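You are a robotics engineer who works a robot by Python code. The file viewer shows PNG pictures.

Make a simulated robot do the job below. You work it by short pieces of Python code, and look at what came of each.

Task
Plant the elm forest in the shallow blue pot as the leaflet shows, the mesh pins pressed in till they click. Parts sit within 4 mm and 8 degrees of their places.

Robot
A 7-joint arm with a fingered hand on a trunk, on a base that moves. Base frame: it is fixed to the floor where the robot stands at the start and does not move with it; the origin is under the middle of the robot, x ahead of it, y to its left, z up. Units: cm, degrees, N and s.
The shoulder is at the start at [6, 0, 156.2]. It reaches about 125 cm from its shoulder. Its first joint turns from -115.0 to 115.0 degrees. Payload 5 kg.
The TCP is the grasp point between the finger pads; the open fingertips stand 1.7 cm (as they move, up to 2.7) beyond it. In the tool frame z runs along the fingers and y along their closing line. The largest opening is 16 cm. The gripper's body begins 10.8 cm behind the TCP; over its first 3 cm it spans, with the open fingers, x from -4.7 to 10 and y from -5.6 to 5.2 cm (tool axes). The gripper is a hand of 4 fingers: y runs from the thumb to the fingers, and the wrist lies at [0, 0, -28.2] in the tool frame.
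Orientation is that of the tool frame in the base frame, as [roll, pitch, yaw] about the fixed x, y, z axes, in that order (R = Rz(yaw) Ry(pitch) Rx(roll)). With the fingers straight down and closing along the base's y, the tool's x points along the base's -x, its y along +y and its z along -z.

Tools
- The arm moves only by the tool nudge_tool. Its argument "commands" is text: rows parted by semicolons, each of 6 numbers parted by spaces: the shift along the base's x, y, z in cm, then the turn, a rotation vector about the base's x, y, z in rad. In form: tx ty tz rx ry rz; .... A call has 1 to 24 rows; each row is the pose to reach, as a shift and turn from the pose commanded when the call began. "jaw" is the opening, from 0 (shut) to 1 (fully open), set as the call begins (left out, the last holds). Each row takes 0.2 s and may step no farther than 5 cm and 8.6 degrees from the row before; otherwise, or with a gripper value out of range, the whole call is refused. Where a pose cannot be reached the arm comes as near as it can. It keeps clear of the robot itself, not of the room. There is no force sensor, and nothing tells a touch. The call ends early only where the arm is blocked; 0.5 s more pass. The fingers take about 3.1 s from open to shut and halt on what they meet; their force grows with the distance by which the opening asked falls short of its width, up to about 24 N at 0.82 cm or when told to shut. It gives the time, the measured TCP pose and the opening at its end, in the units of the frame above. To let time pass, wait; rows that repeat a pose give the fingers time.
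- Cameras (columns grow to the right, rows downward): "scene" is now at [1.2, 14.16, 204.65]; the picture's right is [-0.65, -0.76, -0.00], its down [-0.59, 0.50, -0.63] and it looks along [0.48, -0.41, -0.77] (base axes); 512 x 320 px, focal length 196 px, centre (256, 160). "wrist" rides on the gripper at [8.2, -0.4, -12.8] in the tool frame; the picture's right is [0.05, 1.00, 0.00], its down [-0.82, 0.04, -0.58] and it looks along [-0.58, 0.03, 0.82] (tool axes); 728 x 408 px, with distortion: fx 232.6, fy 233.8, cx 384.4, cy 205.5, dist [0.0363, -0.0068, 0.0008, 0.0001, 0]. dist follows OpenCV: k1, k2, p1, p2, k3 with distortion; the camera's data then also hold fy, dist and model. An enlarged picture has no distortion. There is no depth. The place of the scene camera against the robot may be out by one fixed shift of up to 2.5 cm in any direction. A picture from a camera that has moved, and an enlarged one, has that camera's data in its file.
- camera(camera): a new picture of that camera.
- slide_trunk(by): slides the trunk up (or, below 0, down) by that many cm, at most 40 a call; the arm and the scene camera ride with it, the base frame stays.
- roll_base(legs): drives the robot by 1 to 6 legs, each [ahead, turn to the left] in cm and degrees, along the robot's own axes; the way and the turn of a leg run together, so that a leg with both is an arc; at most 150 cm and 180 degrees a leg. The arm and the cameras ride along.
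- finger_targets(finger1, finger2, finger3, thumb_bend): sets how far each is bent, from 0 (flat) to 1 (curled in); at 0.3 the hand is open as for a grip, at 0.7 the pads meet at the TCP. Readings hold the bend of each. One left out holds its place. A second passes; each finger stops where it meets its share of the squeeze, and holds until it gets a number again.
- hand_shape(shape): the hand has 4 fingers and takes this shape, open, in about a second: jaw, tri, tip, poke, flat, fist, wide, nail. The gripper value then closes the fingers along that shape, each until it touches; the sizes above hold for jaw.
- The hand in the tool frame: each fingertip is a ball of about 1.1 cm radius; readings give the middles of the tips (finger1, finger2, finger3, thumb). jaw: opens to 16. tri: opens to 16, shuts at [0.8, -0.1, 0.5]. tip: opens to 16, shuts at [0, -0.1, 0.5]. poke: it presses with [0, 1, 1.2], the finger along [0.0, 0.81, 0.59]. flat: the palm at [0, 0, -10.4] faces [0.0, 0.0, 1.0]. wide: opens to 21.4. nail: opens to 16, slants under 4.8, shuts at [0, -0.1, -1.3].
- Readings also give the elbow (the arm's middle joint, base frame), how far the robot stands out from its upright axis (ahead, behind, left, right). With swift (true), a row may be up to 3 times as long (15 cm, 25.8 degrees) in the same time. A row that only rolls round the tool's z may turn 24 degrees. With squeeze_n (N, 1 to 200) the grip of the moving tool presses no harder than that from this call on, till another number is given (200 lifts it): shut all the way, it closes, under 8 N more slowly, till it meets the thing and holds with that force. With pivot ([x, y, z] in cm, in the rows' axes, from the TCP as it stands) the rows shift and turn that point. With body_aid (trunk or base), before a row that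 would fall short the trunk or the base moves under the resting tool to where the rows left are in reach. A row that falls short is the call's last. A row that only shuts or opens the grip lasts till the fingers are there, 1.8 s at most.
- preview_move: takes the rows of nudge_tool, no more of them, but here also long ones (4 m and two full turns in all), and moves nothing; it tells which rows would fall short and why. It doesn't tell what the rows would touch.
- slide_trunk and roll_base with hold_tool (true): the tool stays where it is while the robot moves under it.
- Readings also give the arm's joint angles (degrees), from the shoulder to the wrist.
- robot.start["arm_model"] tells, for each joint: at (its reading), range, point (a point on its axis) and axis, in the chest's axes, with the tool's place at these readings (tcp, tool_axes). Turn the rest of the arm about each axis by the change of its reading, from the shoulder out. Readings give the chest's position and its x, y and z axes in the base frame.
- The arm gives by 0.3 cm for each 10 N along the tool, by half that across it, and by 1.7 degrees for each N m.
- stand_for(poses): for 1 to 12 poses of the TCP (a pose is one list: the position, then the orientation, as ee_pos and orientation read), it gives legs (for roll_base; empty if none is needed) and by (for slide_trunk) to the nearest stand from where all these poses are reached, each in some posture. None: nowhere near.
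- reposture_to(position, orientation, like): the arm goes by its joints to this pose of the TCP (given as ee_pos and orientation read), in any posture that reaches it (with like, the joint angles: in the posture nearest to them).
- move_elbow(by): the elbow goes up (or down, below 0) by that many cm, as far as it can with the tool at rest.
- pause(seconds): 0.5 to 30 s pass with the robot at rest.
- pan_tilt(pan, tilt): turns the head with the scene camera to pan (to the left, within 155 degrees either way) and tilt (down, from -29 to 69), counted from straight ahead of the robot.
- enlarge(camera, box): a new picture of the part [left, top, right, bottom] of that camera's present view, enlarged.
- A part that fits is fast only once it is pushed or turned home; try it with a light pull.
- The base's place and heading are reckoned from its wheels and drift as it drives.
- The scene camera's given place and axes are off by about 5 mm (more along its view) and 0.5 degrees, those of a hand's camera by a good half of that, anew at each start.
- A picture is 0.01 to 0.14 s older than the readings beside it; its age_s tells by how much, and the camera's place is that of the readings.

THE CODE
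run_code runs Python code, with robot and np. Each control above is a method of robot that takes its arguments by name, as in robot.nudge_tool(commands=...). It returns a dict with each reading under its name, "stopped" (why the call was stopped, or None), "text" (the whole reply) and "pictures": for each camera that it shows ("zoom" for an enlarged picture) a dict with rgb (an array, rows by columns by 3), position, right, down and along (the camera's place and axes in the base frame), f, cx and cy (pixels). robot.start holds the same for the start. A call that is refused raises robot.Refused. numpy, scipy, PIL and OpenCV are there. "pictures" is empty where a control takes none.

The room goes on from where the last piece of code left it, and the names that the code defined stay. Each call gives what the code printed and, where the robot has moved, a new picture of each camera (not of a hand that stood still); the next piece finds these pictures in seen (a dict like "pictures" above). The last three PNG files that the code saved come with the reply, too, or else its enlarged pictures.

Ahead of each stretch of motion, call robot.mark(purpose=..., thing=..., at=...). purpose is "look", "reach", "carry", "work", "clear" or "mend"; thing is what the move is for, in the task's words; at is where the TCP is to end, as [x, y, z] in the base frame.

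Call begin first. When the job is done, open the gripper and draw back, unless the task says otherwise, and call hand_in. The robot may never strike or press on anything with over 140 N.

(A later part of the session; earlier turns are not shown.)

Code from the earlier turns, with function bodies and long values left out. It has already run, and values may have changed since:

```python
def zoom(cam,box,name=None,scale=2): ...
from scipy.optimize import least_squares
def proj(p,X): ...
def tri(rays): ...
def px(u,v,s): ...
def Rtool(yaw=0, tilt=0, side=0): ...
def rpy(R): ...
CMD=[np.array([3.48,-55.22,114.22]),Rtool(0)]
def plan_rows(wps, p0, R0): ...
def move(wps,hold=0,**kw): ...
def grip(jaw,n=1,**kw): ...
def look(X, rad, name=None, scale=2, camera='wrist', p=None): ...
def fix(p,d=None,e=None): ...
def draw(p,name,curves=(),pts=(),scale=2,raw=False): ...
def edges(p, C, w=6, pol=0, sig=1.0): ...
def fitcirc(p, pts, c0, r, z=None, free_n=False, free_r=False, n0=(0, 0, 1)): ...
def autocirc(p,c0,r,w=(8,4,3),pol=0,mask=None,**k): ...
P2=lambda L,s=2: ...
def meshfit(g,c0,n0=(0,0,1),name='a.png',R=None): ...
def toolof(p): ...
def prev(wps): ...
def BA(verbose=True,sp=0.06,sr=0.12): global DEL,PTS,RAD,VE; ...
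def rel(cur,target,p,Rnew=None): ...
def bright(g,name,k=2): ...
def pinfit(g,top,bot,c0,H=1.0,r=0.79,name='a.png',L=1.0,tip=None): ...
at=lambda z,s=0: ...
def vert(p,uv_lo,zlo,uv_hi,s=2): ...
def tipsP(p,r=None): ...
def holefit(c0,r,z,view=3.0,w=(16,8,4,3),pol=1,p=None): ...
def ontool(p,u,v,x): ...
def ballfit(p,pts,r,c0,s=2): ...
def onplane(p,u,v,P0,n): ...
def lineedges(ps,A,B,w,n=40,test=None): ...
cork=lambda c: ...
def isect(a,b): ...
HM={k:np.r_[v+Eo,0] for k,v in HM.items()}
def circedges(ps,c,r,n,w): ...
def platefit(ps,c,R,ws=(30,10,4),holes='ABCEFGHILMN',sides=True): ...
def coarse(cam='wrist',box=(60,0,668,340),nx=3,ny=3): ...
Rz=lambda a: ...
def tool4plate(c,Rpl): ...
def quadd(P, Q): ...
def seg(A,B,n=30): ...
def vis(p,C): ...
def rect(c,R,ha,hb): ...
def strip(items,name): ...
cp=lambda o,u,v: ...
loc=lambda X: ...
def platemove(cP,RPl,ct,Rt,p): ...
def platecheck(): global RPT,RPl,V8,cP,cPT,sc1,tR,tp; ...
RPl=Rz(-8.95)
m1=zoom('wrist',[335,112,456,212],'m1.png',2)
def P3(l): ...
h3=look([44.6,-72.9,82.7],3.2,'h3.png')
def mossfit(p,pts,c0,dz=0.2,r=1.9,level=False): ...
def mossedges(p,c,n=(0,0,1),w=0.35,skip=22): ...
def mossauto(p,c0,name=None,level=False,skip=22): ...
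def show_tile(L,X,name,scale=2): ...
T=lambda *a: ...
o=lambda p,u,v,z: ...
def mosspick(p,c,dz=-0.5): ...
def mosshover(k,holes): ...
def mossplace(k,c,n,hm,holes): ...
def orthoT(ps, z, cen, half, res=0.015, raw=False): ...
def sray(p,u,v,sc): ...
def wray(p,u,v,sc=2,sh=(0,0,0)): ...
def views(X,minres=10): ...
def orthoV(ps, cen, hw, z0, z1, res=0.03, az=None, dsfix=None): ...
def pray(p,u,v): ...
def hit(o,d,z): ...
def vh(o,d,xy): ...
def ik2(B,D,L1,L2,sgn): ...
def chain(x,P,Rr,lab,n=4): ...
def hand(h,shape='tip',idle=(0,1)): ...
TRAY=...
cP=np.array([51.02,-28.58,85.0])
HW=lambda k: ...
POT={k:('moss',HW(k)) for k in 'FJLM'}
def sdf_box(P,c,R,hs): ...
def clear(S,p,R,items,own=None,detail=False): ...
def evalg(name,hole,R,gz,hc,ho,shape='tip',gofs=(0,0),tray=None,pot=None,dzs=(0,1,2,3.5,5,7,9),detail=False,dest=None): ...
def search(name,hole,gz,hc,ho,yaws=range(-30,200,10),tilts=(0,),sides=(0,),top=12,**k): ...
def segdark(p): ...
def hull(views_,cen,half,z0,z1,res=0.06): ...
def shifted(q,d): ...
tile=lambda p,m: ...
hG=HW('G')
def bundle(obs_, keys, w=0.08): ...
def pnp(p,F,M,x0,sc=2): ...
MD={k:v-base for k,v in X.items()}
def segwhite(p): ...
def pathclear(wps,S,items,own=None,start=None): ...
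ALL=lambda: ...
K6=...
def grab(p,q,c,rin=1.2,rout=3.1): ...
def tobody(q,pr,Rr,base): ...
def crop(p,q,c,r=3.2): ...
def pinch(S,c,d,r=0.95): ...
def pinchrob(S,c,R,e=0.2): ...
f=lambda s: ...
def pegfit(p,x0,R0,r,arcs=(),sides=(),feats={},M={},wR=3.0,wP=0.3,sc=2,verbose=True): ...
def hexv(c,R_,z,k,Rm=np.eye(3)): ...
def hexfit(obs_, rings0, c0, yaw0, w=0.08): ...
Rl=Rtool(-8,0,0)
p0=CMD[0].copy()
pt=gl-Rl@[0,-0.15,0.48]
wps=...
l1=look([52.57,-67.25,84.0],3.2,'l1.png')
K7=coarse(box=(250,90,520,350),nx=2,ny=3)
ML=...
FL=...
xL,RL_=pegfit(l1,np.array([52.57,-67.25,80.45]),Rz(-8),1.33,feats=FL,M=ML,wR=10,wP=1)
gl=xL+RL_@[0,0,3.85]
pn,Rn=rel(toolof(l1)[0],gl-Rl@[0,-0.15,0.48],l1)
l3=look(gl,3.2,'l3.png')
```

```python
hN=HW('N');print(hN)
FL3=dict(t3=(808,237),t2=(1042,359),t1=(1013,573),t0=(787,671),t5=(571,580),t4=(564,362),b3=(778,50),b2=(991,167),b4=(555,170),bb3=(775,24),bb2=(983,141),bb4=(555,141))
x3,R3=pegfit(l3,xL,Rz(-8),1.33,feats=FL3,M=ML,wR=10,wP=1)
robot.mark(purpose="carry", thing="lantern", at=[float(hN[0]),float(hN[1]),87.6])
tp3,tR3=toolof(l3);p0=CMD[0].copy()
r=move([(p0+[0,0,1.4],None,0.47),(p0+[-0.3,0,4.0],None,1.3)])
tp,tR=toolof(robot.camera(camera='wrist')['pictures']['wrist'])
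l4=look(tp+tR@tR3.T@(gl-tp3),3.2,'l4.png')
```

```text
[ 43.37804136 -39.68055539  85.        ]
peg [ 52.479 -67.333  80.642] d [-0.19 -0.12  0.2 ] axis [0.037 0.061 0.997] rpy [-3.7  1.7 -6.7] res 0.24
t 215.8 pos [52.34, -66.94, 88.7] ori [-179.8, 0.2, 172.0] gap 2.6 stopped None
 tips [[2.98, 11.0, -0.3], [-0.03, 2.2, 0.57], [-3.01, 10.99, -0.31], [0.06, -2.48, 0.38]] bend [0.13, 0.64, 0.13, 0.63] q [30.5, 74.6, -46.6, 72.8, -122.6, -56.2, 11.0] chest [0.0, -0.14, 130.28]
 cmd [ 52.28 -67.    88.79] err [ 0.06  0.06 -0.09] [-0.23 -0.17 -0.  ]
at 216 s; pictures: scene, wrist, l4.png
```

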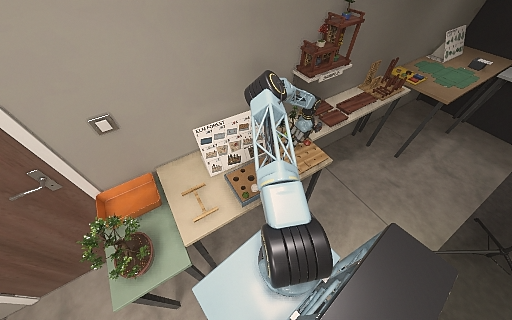

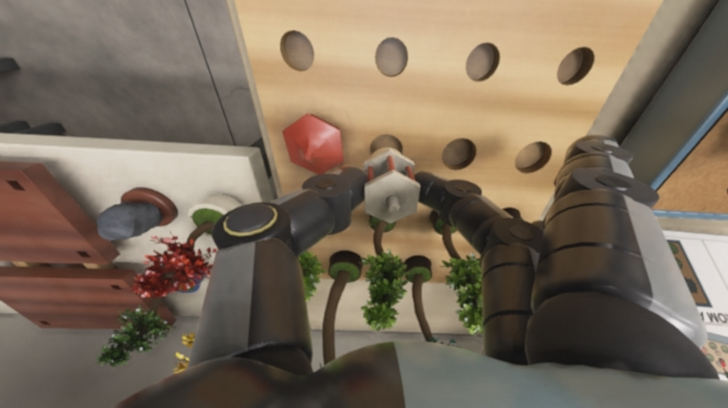

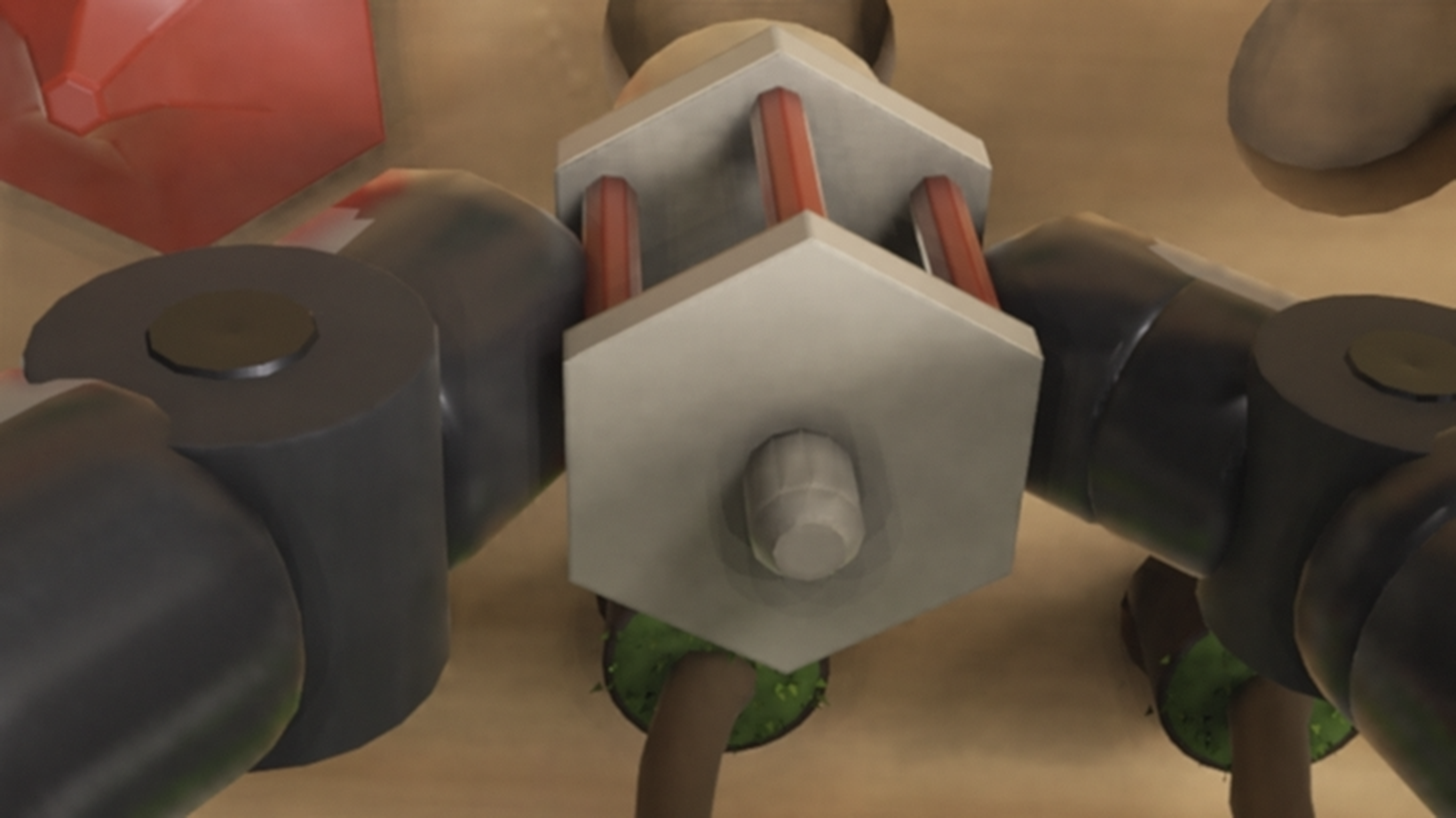

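```python
x4,R4=pegfit(l4,x3+tp-tp3,R3,1.33,arcs=[(0.2,[(615,105),(650,62),(690,35),(760,19),(830,38),(875,78)])],feats=FL3,M=ML,wR=10,wP=1)
IH=(tR.T@(x4-tp),tR.T@R4)
Rk=Rz(-8.95)@IH[1].T;pk=hN+[0,0,0.5]-Rk@IH[0];print(rpy(Rk),pk)
Sx=np.vstack([hand(1.25),np.r_[IH[0]+IH[1]@[0,0,1.4],1.4,7],np.r_[IH[0]+IH[1]@[0,0,3.5],2.0,7]])
B={k:v for k,v in ALL().items() if k!='lantern'}
p0=CMD[0].copy()
wps=[(p0+[-2.5,1.5,2.2],None,2.0,1),([44,-52,92],Rk,3.6,1.5),(pk+[-0.2,-2.5,1.8],Rk,3.2,1.2),(pk,Rk,1.5)]
pathclear(wps,Sx,B);print(clear(hand(2.2),pk-[0,0,2.3],Rk,B,None,True))
r=move(wps)
l5=look(hN+[0,0,3.2],3.6,'l5.png')
V=coarse(box=(200,20,640,340),nx=3,ny=3);c1,R1=platefit(V,cP,RPl,ws=(30,10,4),holes='BDI')
```

```text
peg [ 52.442 -67.214  84.685] d [ 0.07 -0.   -0.01] axis [0.022 0.062 0.998] rpy [-3.7  0.9 -6.6] res 0.49
[176.36853516   0.92952879 169.56719276] [ 43.30420265 -39.66822706  89.63139272]
12 rows [('G', (-1.11, 3, 6)), ('pot', (0.5, 7, 11)), ('s1', (2.01, 3, 0)), ('tray', (5.44, 7, 2))]
[(0.51, 'pot', 1), (1.02, 'L', 3), (1.06, 'M', 2), (3.68, 'K', 3)]
t 218.6 pos [43.2, -39.75, 89.56] ori [176.4, 0.9, 169.6] gap 2.59 stopped None
 tips [[2.98, 11.0, -0.3], [-0.03, 2.2, 0.57], [-3.01, 10.99, -0.31], [0.06, -2.48, 0.38]] bend [0.13, 0.64, 0.13, 0.63] q [16.0, 56.3, -39.2, 118.6, -108.2, -37.5, -8.3] chest [-0.01, -0.13, 130.33]
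 cmd [ 43.3  -39.67  89.63] err [-0.1  -0.08 -0.07] [-0.03  0.03  0.03]
plate [ 51.142 -28.501  84.914] rpy [-0.18 -0.14 -8.96] n 205 med 0.005 inl 0.99
at 219 s; pictures: scene, wrist, l5.png
```

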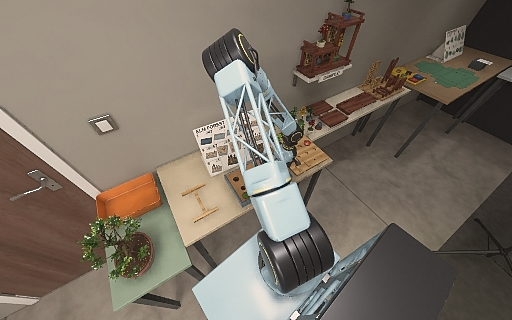

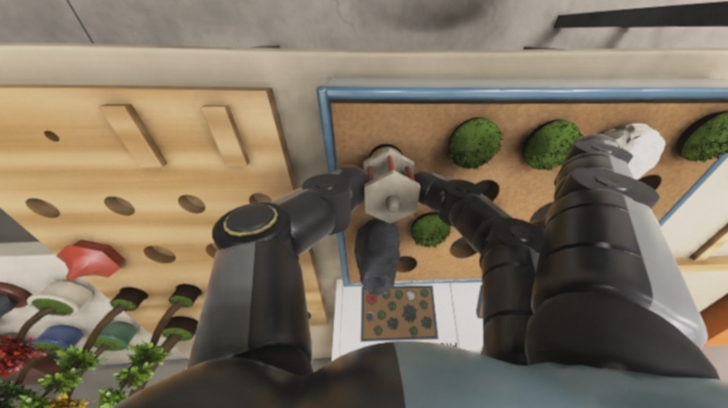

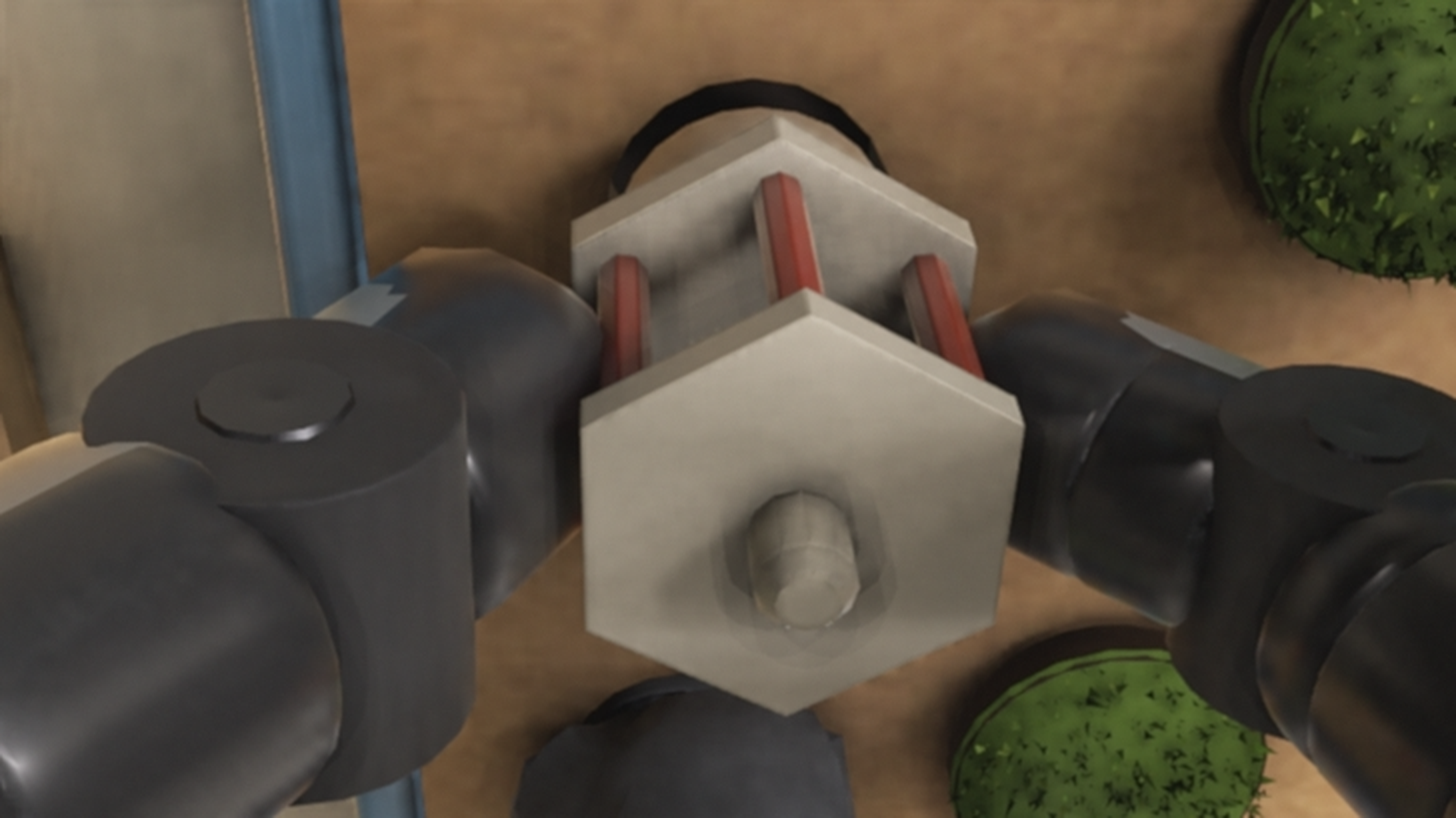

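```python
POT['G']=('dark',HW('G')-[0,0,0.6])
tp,tR=toolof(l5)
FL5=dict(t3=(808,316),t2=(1023,428),t1=(995,622),t0=(787,714),t5=(586,631),t4=(581,429),b3=(779,140),b2=(976,247),b4=(571,247),bb3=(777,115),bb2=(969,223),bb4=(571,222))
x5,R5=pegfit(l5,tp+tR@IH[0],tR@IH[1],1.33,arcs=[(0.2,[(628,188),(660,148),(700,120),(760,106),(825,122),(865,158)])],feats=FL5,M=ML,wR=10,wP=1)
hm=c1+R1@HM['N'];print(hm)
print(fitcirc(l5,P2([(611,185),(628,143),(660,111),(705,87),(755,79),(800,86),(840,107),(870,140),(887,173)]),hm,1.435,z=hm[2],free_r=True))
l6=look(hG+[0,0,3.5],4.0)
draw(l6,'l6.png',[],[c1+R1@HM['G']+[0.04,-0.13,-1.77]+Rz(-1.3)@v for v in MD.values()])
```

```text
peg [ 43.412 -39.603  85.369] d [-0.04 -0.    0.01] axis [ 0.011 -0.001  1.   ] rpy [-0.   0.6 -9.1] res 0.48
[ 43.49888241 -39.60080932  84.93851226]
(array([ 43.50548989, -39.6277065 ,  84.93851226]), array([0., 0., 1.]), np.float64(1.434000593310568), np.float64(0.003813302555613296))
at 219 s; pictures: l6.png
```

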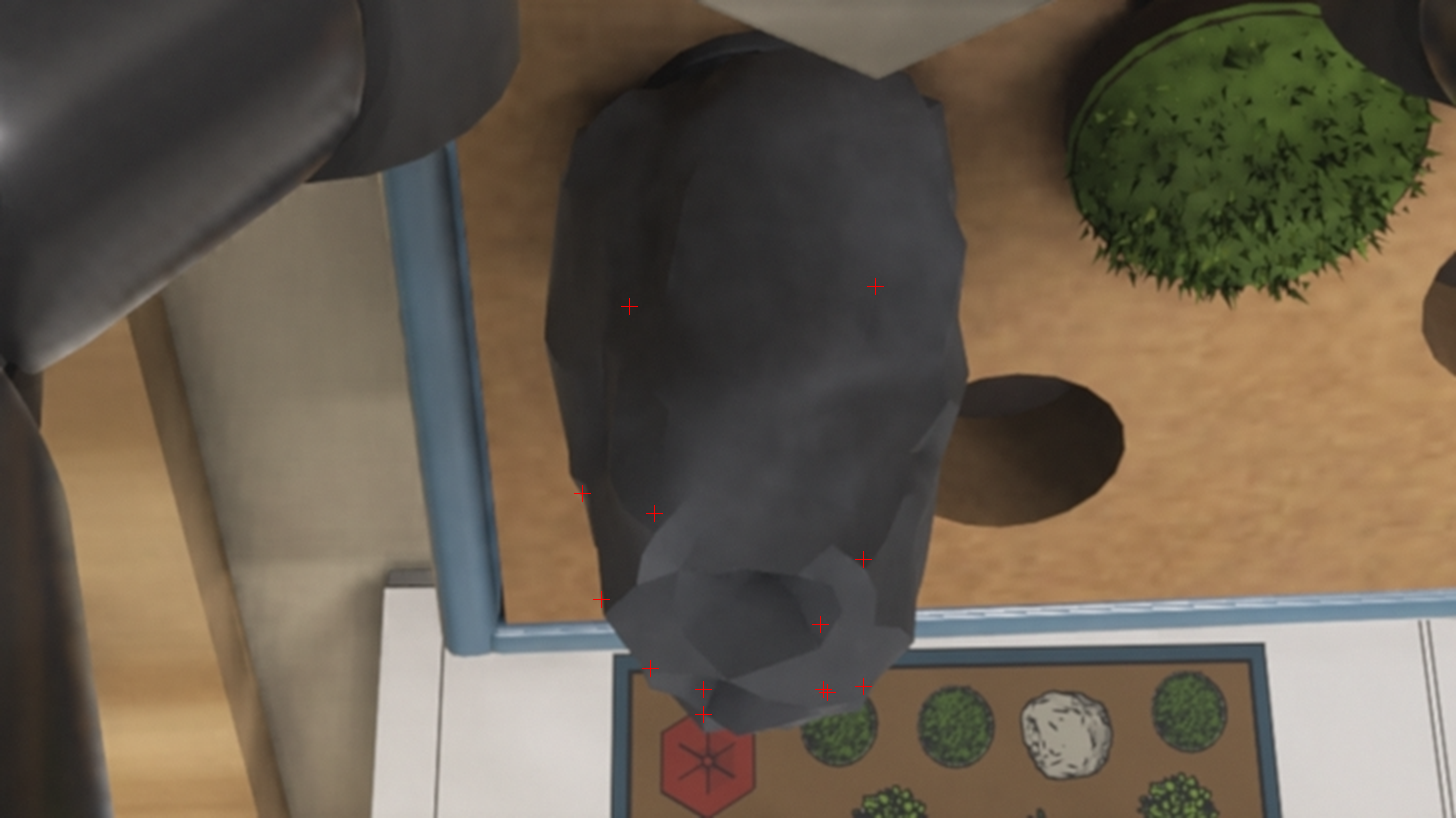

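```python
p0=CMD[0].copy()
r=move([(p0+[0.09,-0.02,-0.25],None,0.3),(p0+[0.07,-0.02,-2.25],None,0.5)])
l7=look(hN+[0,0,1.8],3.4)
robot.mark(purpose="clear", thing="lantern", at=[43.4,-39.7,92])
r=grip(0.28)
l8=look(hN+[0,0,1.8],3.4,'l8.png')
V=coarse(box=(200,20,640,340),nx=3,ny=3);c1,R1=platefit(V,cP,RPl,ws=(30,10,4),holes='BDI')
```

```text
t 220.0 pos [43.34, -39.72, 87.43] ori [176.3, 1.0, 169.5] gap 2.59 stopped None
 tips [[2.98, 11.0, -0.3], [-0.03, 2.2, 0.57], [-3.01, 10.99, -0.31], [0.06, -2.48, 0.38]] bend [0.13, 0.64, 0.13, 0.63] q [17.2, 58.4, -37.6, 117.5, -106.0, -36.6, -9.9] chest [-0.0, -0.13, 130.33]
 cmd [ 43.37 -39.69  87.38] err [-0.03 -0.03  0.05] [ 0.05 -0.08 -0.07]
t 221.5 pos [43.33, -39.71, 87.45] ori [176.3, 1.0, 169.5] gap 4.48 stopped None
 tips [[2.98, 12.1, -1.08], [0.0, 3.28, 0.63], [-2.94, 11.87, -0.94], [0.0, -3.53, 0.32]] bend [0.04, 0.59, 0.06, 0.59] q [17.3, 58.3, -37.6, 117.6, -106.0, -36.5, -9.9] chest [-0.0, -0.12, 130.33]
 cmd [ 43.37 -39.69  87.38] err [-0.04 -0.02  0.07] [ 0.05 -0.08 -0.07]
plate [ 51.142 -28.625  84.958] rpy [-0.26 -0.09 -9.04] n 217 med 0.002 inl 0.99
at 222 s; pictures: scene, wrist, l8.png
```

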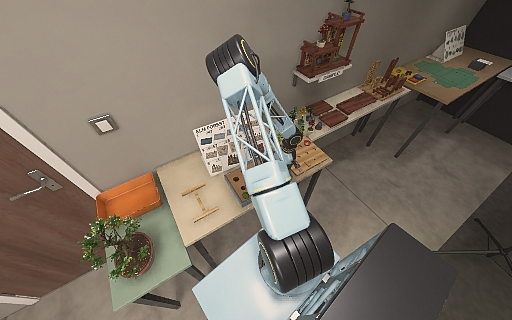

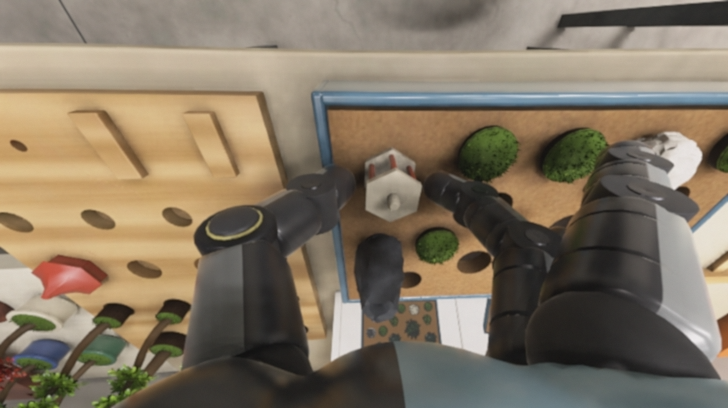

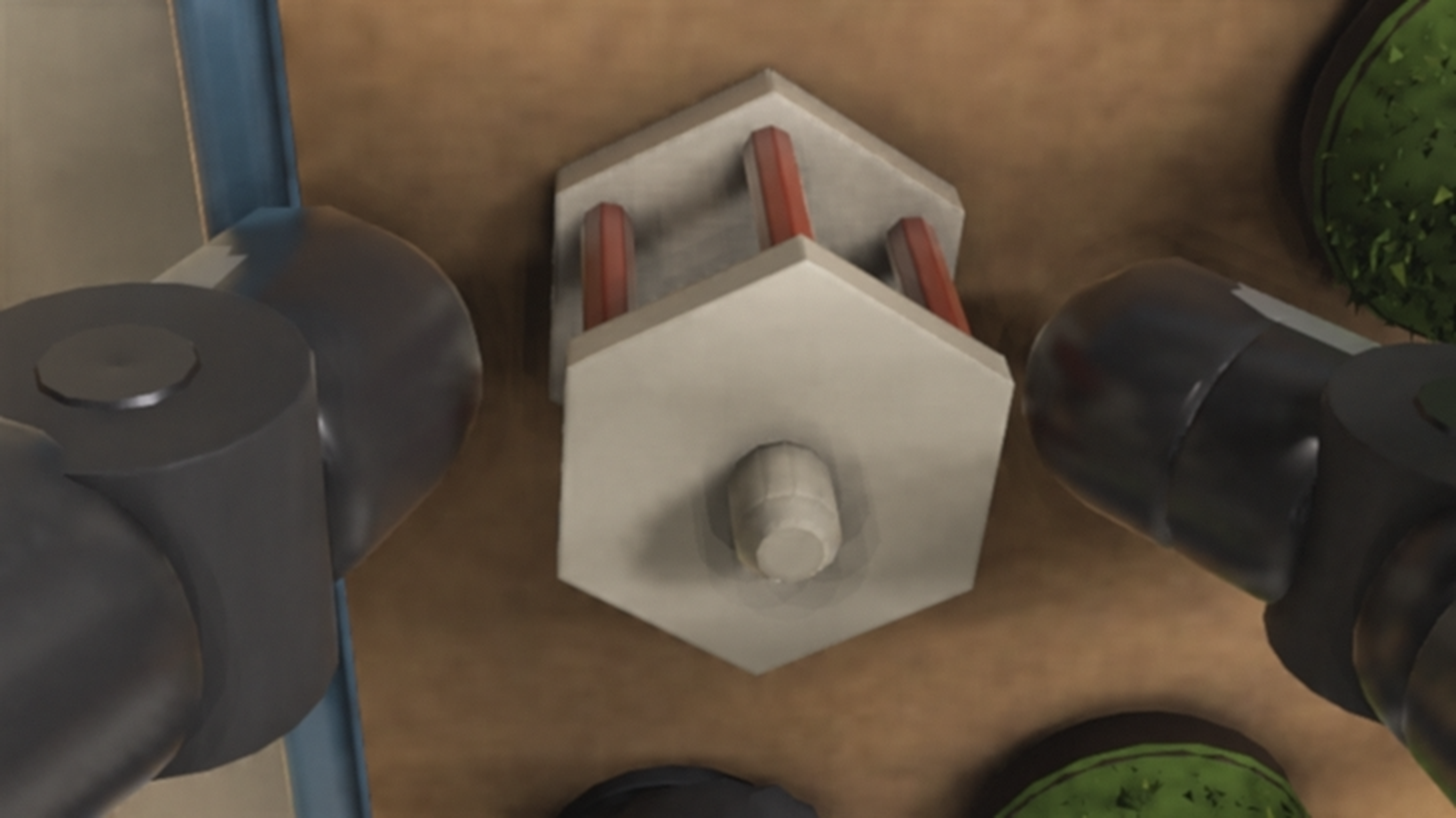

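```python
hm=c1+R1@HM['N']
FL8=dict(t3=(803,260),t2=(1014,382),t1=(973,588),t0=(757,675),t5=(558,577),t4=(567,367),b3=(772,91),b2=(965,211),b4=(555,193),b5=(549,401),bb3=(769,67),bb2=(957,187),bb4=(557,170))
x8,R8=pegfit(l8,hm-[0,0,1.8],Rz(-9),1.33,feats=FL8,M=ML,wR=10,wP=1)
del TRAY['lantern'];POT['N']=('lantern',HW('N')-[0,0,0.7])
for sh_,gz in (('tip',1.25),('nail',1.9)):
    for y in (-3.6,):
        for s in (0,3,6):
            print(sh_,y,s,evalg('roof','N',Rtool(y,0,s),gz,2.05,2.9 if sh_=='tip' else 2.5,shape=sh_,dest=HW('N')+[0,0,3.3],detail=True))
show_tile(K7,[51.26,-73.18,83],'a.png')
```

```text
peg [ 43.474 -39.732  83.213] d [-0.01 -0.02  0.01] axis [-0.007  0.     1.   ] rpy [  0.1  -0.4 -11.9] res 0.27
 pick open [(0.11, 'tray', 2), (1.33, 'roof', 1), (1.46, 'table', 2), (1.83, 's4', 4)]
 pick shut [(0.11, 'tray', 2), (0.65, 'roof', 1), (1.46, 'table', 2), (1.79, 's3', 3)]
 place open [(1.33, 'roof', 1), (1.46, 'N', 1), (2.48, 'M', 2), (3.41, 'pot', 2)]
 place shut [(0.65, 'roof', 1), (0.77, 'N', 1), (2.91, 'M', 2), (3.27, 'L', 3)]
tip -3.6 0 (0.11, 0.77, 0.65)
 pick open [(-0.08, 'tray', 1), (1.26, 'roof', 1), (1.27, 'table', 1), (1.75, 's4', 4)]
 pick shut [(-0.04, 'tray', 1), (0.56, 'roof', 1), (1.31, 'table', 1), (1.75, 's4', 4)]
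 place open [(1.26, 'roof', 1), (1.35, 'N', 1), (2.67, 'M', 2), (3.22, 'pot', 1)]
 place shut [(0.56, 'roof', 1), (0.66, 'N', 1), (3.05, 'M', 2), (3.26, 'pot', 1)]
tip -3.6 3 (-0.08, 0.66, 0.56)
 pick open [(-0.3, 'tray', 1), (1.05, 'table', 1), (1.21, 'roof', 1), (1.72, 's4', 4)]
 pick shut [(-0.21, 'tray', 1), (0.48, 'roof', 1), (1.14, 'table', 1), (1.72, 's4', 4)]
 place open [(1.21, 'roof', 1), (1.26, 'N', 1), (2.88, 'M', 2), (3.0, 'pot', 1)]
 place shut [(0.48, 'roof', 1), (0.55, 'N', 1), (3.09, 'pot', 1), (3.19, 'M', 2)]
tip -3.6 6 (-0.3, 0.55, 0.48)
 pick open [(0.75, 'tray', 2), (1.44, 'roof', 1), (1.47, 's4', 4), (1.81, 's3', 3)]
 pick shut [(-0.65, 'tray', 3), (0.7, 'table', 3), (1.04, 'roof', 1), (1.47, 's4', 4)]
 place open [(1.44, 'roof', 1), (1.54, 'N', 1), (3.22, 'M', 2), (3.27, 'L', 3)]
 place shut [(1.04, 'roof', 1), (1.25, 'N', 1), (2.34, 'L', 3), (2.39, 'M', 3)]
nail -3.6 0 (-0.65, 1.25, 1.04)
 pick open [(0.58, 'tray', 1), (1.35, 'roof', 1), (1.4, 's4', 4), (1.77, 's3', 3)]
 pick shut [(-0.12, 'tray', 3), (0.94, 'roof', 1), (1.23, 'table', 3), (1.4, 's4', 4)]
 place open [(1.35, 'roof', 1), (1.4, 'N', 1), (3.4, 'M', 2), (3.88, 'pot', 1)]
 place shut [(0.94, 'roof', 1), (1.11, 'N', 1), (2.77, 'L', 3), (2.87, 'M', 3)]
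nail -3.6 3 (-0.12, 1.11, 0.94)
 pick open [(0.38, 'tray', 1), (1.28, 'roof', 1), (1.37, 's4', 4), (1.73, 'table', 1)]
 pick shut [(0.42, 'tray', 3), (0.86, 'roof', 1), (1.37, 's4', 4), (1.71, 's3', 3)]
 place open [(1.26, 'N', 1), (1.28, 'roof', 1), (3.58, 'M', 2), (3.68, 'pot', 1)]
 place shut [(0.86, 'roof', 1), (0.97, 'N', 1), (3.19, 'L', 3), (3.34, 'M', 3)]
nail -3.6 6 (0.38, 0.97, 0.86)
at 222 s; pictures: a.png
```

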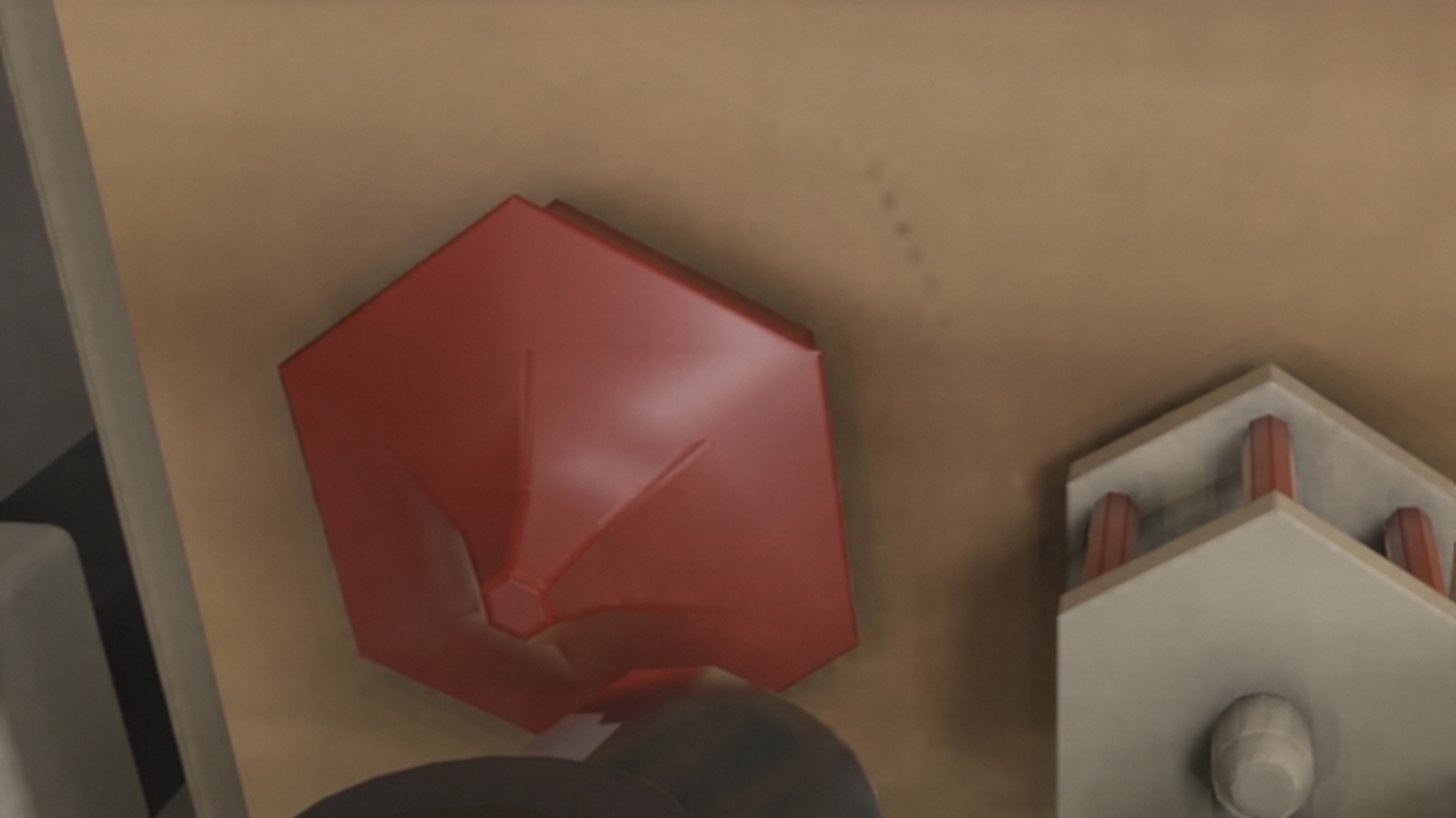

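```python
def pathclear(wps,S,items,own=None,start=None):
    st=CMD if start is None else start
    rows=plan_rows(wps,*st);best=[];pr_=st
    for i,(p,R) in enumerate(rows):
        for t in (0.33,0.66,1):
            for c_,k,l in clear(S,pr_[0]*(1-t)+p*t,R,items,own,True): best.append((c_,k,l,i))
        pr_=(p,R)
    best.sort();sk={}
    for c_,k,l,i in best:
        if k not in sk: sk[k]=(c_,l,i)
    print(len(rows),'rows',list(sk.items())[:5]);return {k:v[0] for k,v in sk.items()}
def safe(wps,S,items,lim=0.3,ignore=(),start=None):
    c_=pathclear(wps,S,items,start=start);assert min(v for k,v in c_.items() if k not in ignore)>=lim,'too close'
p0=CMD[0].copy();Rr_=Rtool(-3.6,0,3)
w1_=[(p0+[0,0,2.6],None,1.3),([42.8,-41,93.5],Rtool(-8,0,3),3.5)]
safe(w1_,hand(2.25,'tip',(0,)),ALL(),0.2)
st=(np.array(w1_[-1][0],float),w1_[-1][1])
pt=np.array([51.26,-73.18,82.2])+Rr_@[0,0.15,0]
w2_=[([44,-56,94],Rr_,3.2,1.5),(pt+[-1.5,2,8],Rr_,3.6,1.5),(pt+[0,0,3.2],Rr_,2.2)]
safe(w2_[:2],hand(8,'tip',(0,)),ALL(),0.8,start=st);safe(w2_,hand(2.7,'nail',(0,)),ALL(),0.5,start=st)
robot.mark(purpose="clear", thing="lantern", at=[42.8,-41,93.5])
r=move(w1_)
robot.mark(purpose="reach", thing="lantern roof", at=[float(v) for v in pt.round(2)])
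r=robot.hand_shape(shape='nail')
r=move(w2_,jaw=0.335)
r1=look([51.26,-73.18,82.8],3.4,'r1.png');print(toolof(r1)[0])
```

```text
4 rows [('N', (0.5, 2, 0)), ('pot', (0.89, 1, 0)), ('M', (1.28, 2, 0)), ('L', (2.53, 3, 0)), ('G', (4.68, 1, 2))]
10 rows [('G', (3.14, 3, 4)), ('N', (3.34, 2, 2)), ('red', (4.66, 1, 9)), ('s2', (4.7, 3, 9)), ('roof', (6.06, 1, 8))]
12 rows [('s3', (2.46, 3, 11)), ('s2', (2.62, 3, 11)), ('roof', (2.81, 1, 11)), ('s4', (3.04, 4, 11)), ('G', (3.18, 3, 4))]
t 222.9 pos [42.9, -41.02, 93.3] ori [177.0, 0.2, 172.1] gap 4.5 stopped None
 tips [[3.06, 12.41, -1.53], [0.0, 3.28, 0.63], [-3.0, 12.45, -1.53], [0.0, -3.53, 0.32]] bend [0.02, 0.59, 0.01, 0.59] q [14.3, 53.8, -43.2, 118.3, -113.8, -40.1, -6.6] chest [0.04, -0.14, 130.32]
 cmd [ 42.8 -41.   93.5] err [ 0.1  -0.02 -0.2 ] [-0.03 -0.2   0.1 ]
t 226.7 pos [51.25, -73.0, 85.6] ori [176.9, -0.3, 176.4] gap 5.49 stopped None
 tips [[3.01, 12.47, -1.52], [0.0, 3.68, -0.75], [-3.01, 12.4, -1.39], [0.0, -3.9, -0.8]] bend [0.0, 0.6, 0.02, 0.43] q [39.4, 81.8, -45.9, 56.2, -124.8, -63.4, 10.8] chest [-0.07, 0.04, 130.03]
 cmd [ 51.27 -73.03  85.41] err [-0.02  0.03  0.19] [ 0.12  0.29 -0.  ]
[ 51.34865118 -72.98925644  85.33005712]
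at 227 s; pictures: scene, wrist, r1.png
```

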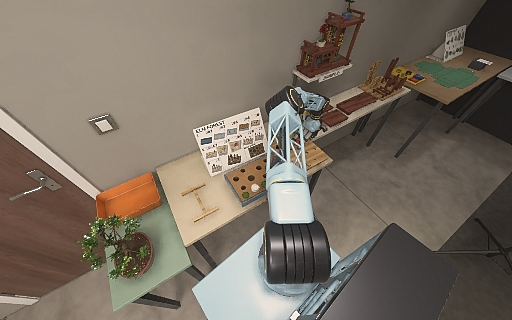

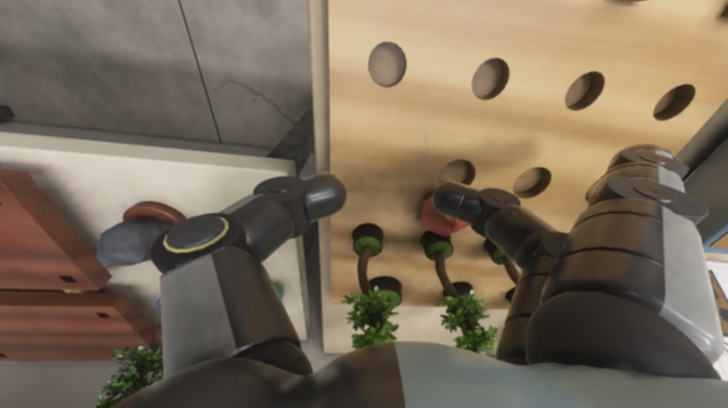

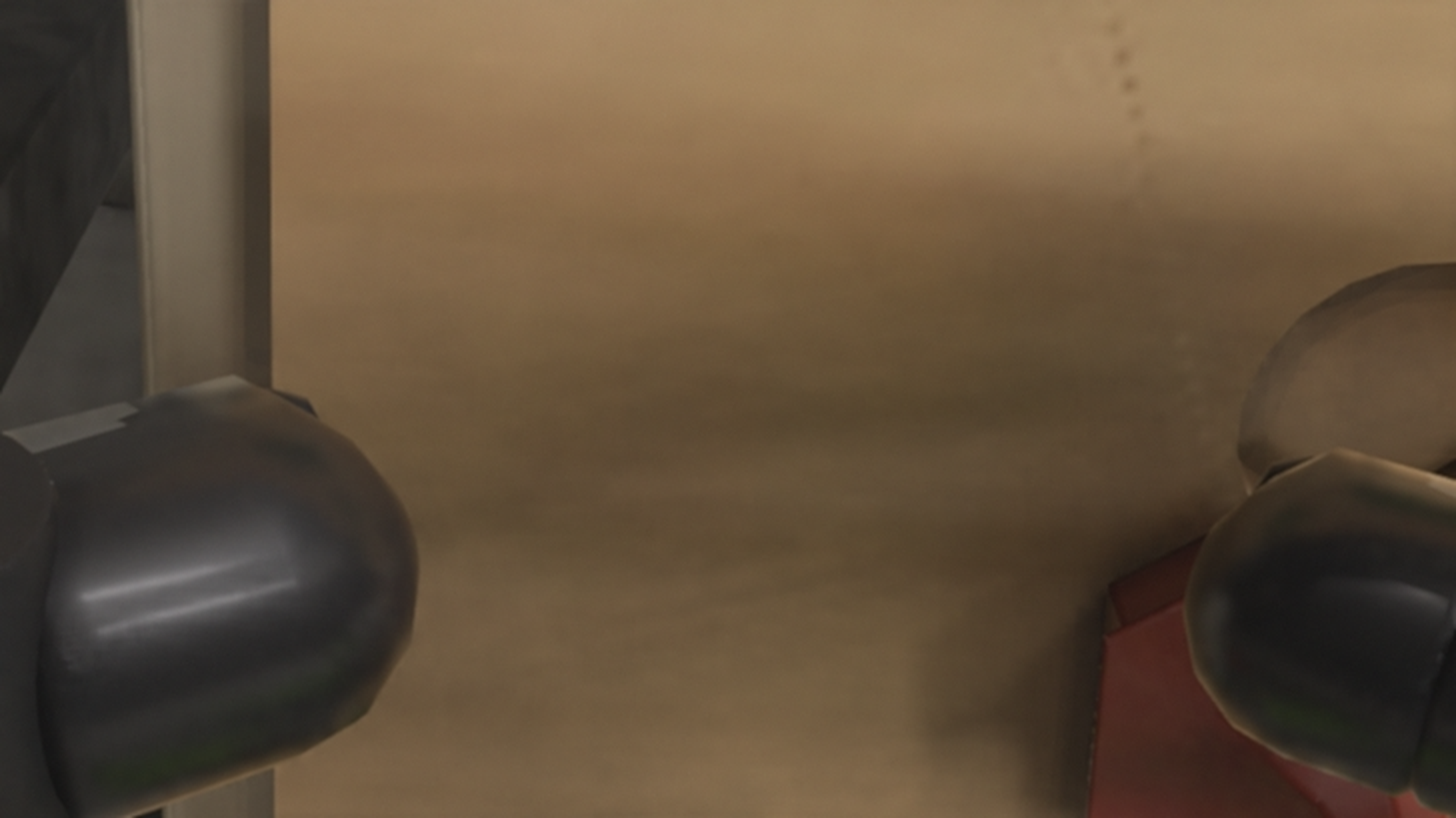

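```python
r2=zoom('wrist',[385,150,525,275],'r2.png',2)
s8=zoom('scene',[275,110,340,170],'s8.png',2)
r3=zoom('wrist',[320,210,540,350],'r3.png',2)
```

```text
at 227 s; pictures: r2.png, s8.png, r3.png
```

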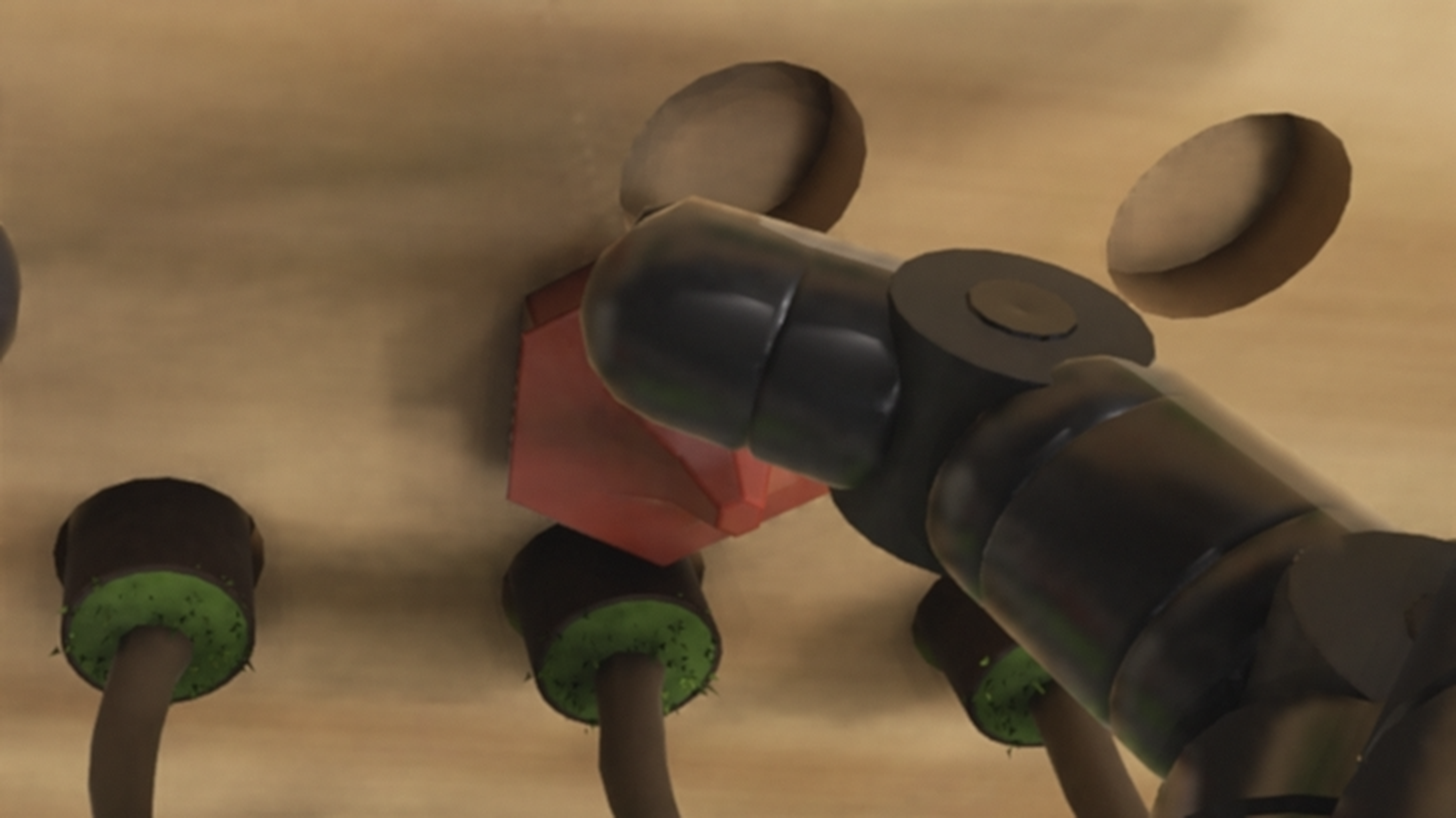

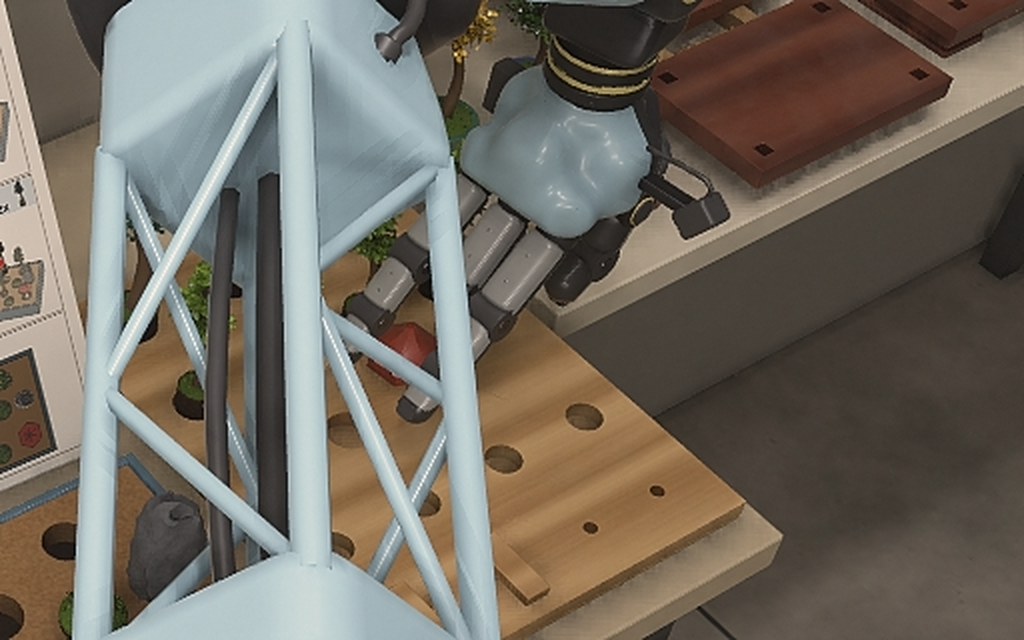

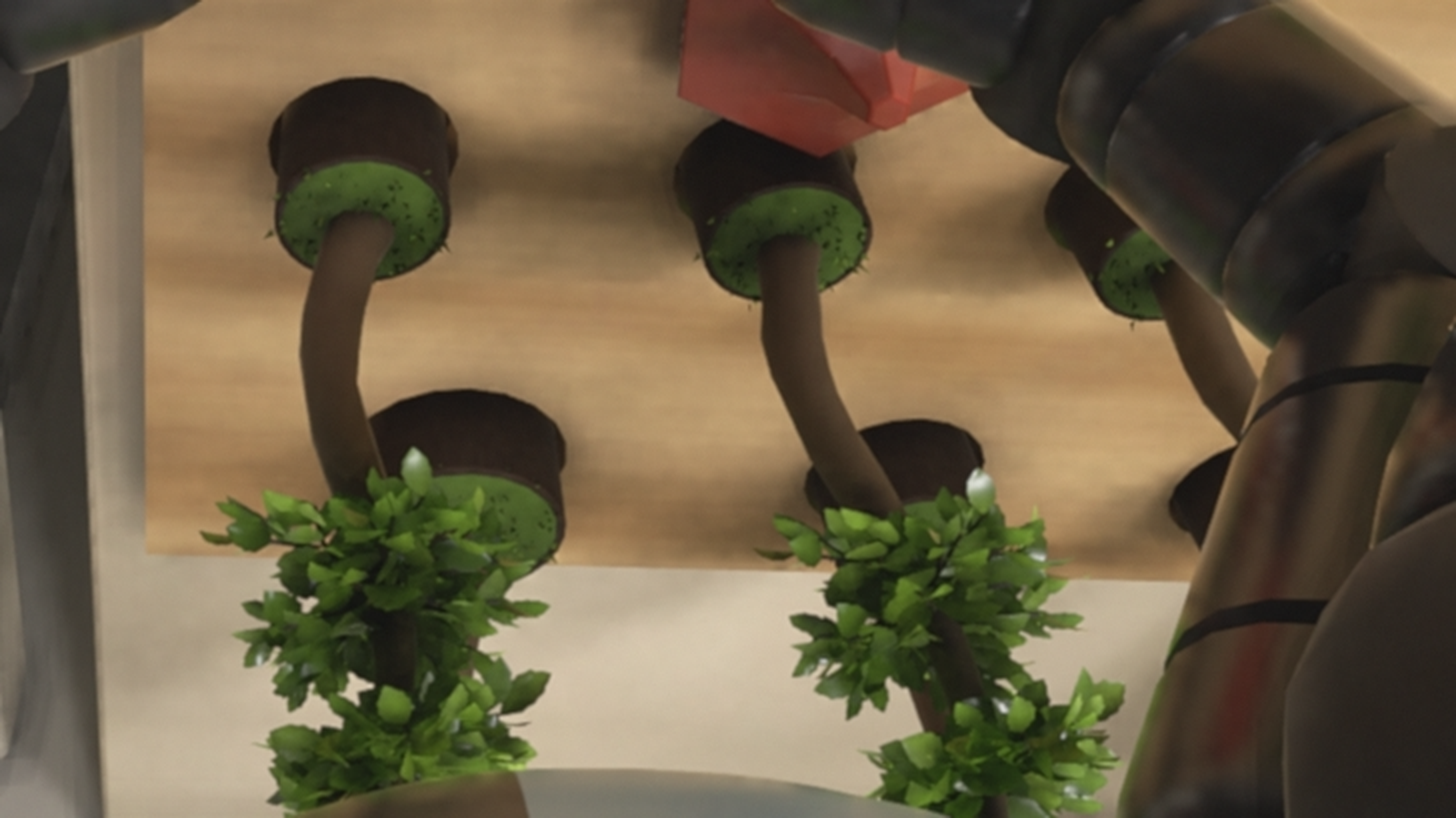

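```python
MR_={**{'t%d'%k:hexv([0,0,0],2.67,1.05,k) for k in range(6)},**{'b%d'%k:hexv([0,0,0],2.39,0.0,k) for k in range(6)},'f':np.array([0,0,2.73])}
FR=dict(t4=(522,335),t5=(507,498),t0=(667,566),b4=(527,296),f=(740,519))
xR,RR_=pegfit(r2,np.array([55.8,-68,81.67]),Rz(-4),2,feats=FR,M=MR_,wR=10,wP=2)
ks=list(FR);f=lambda x:(proj(fix(r2),np.array([[x[0],x[1],81.67]+Rz(x[2])@MR_[k] for k in ks]))-np.array([px(*FR[k],2) for k in ks])).ravel()
s=least_squares(f,[55.8,-68,-4]);print(s.x.round(2),np.abs(s.fun).mean().round(2))
TRAY['roof']=('roof',[s.x[0],s.x[1],81.65]);yR=s.x[2]
for t in (15,20,25,30,35,40):
    for s_ in (3,6,9):
        print(t,s_,evalg('roof','N',Rtool(yR,t,s_),0.55+1.28*np.cos(np.radians(t)),2.05,2.7,shape='nail',gofs=(-1.28*np.sin(np.radians(t)),0),dest=HW('N')+[0,0,3.3]))
```

```text
peg [ 54.765 -68.067  82.559] d [-1.03 -0.07  0.89] axis [ 0.087 -0.019  0.996] rpy [ 1.1  5.  -0. ] res 0.95
[ 55.56 -67.83  -1.07] 2.53
15 3 (-0.97, 1.01, 0.87)
15 6 (-0.46, 0.87, 0.79)
15 9 (0.06, 0.74, 0.73)
20 3 (-1.23, 0.98, 0.85)
20 6 (-0.73, 0.85, 0.78)
20 9 (-0.22, 0.72, 0.72)
25 3 (-1.49, 0.95, 0.84)
25 6 (-1.0, 0.82, 0.77)
25 9 (-0.51, 0.69, 0.7)
30 3 (-1.71, 0.91, 0.82)
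30 6 (-1.27, 0.79, 0.75)
30 9 (-0.8, 0.67, 0.69)
35 3 (-1.47, 0.88, 0.81)
35 6 (-1.53, 0.76, 0.74)
35 9 (-1.09, 0.64, 0.68)
40 3 (-1.54, 0.84, 0.79)
40 6 (-1.66, 0.72, 0.73)
40 9 (-1.37, 0.6, 0.67)
at 227 s; pictures: none, as the robot has not moved
```

```python
k7=show_tile(K7,[51.26,-73.18,83],'tmp.png')
xr=hexfit([(K6[1],dict(t=[(362,456),(580,127),(920,100),(989,413),(752,708),(454,727)],b=[(331,455),(516,176),(420,682)])),
 (m1,dict(t=[(138,503),(370,527),(461,698)],b=[(163,481),(360,501)])),(h3,dict(t=[(157,660),(474,686)],b=[(190,607),(461,626)])),
 (k7,dict(t=[(516,195),(820,353),(858,645),(360,657),(278,367)],b=[(555,199),(812,333)]))],dict(t=(2.7,82.6),b=(2.42,81.65)),[51.35,-73.13],-3.5)
print(tri([wray(K6[1],846,443),wray(k7,517,608)]))
s9=zoom('scene',[293,137,317,152],'s9.png',2)
draw(r2,'a.png',[np.array([[s.x[0],s.x[1],81.67]+Rz(s.x[2])@MR_[r_+'%d'%(k%6)] for k in range(7)]) for r_ in 'tb'],[[s.x[0],s.x[1],84.4]])
```

```text
c [ 51.28 -73.16] yaw -3.7 {'t': array([ 2.67, 82.81]), 'b': array([ 2.39, 81.76])} shifts [-0.04 -0.    0.05  0.02  0.02 -0.06 -0.01 -0.07 -0.06  0.03  0.05  0.08] res 0.77
(array([ 51.27741036, -73.08649618,  85.0435619 ]), [0.007748794864609487, 0.0077487948646212486])
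at 227 s; pictures: tmp.png, s9.png, a.png
```

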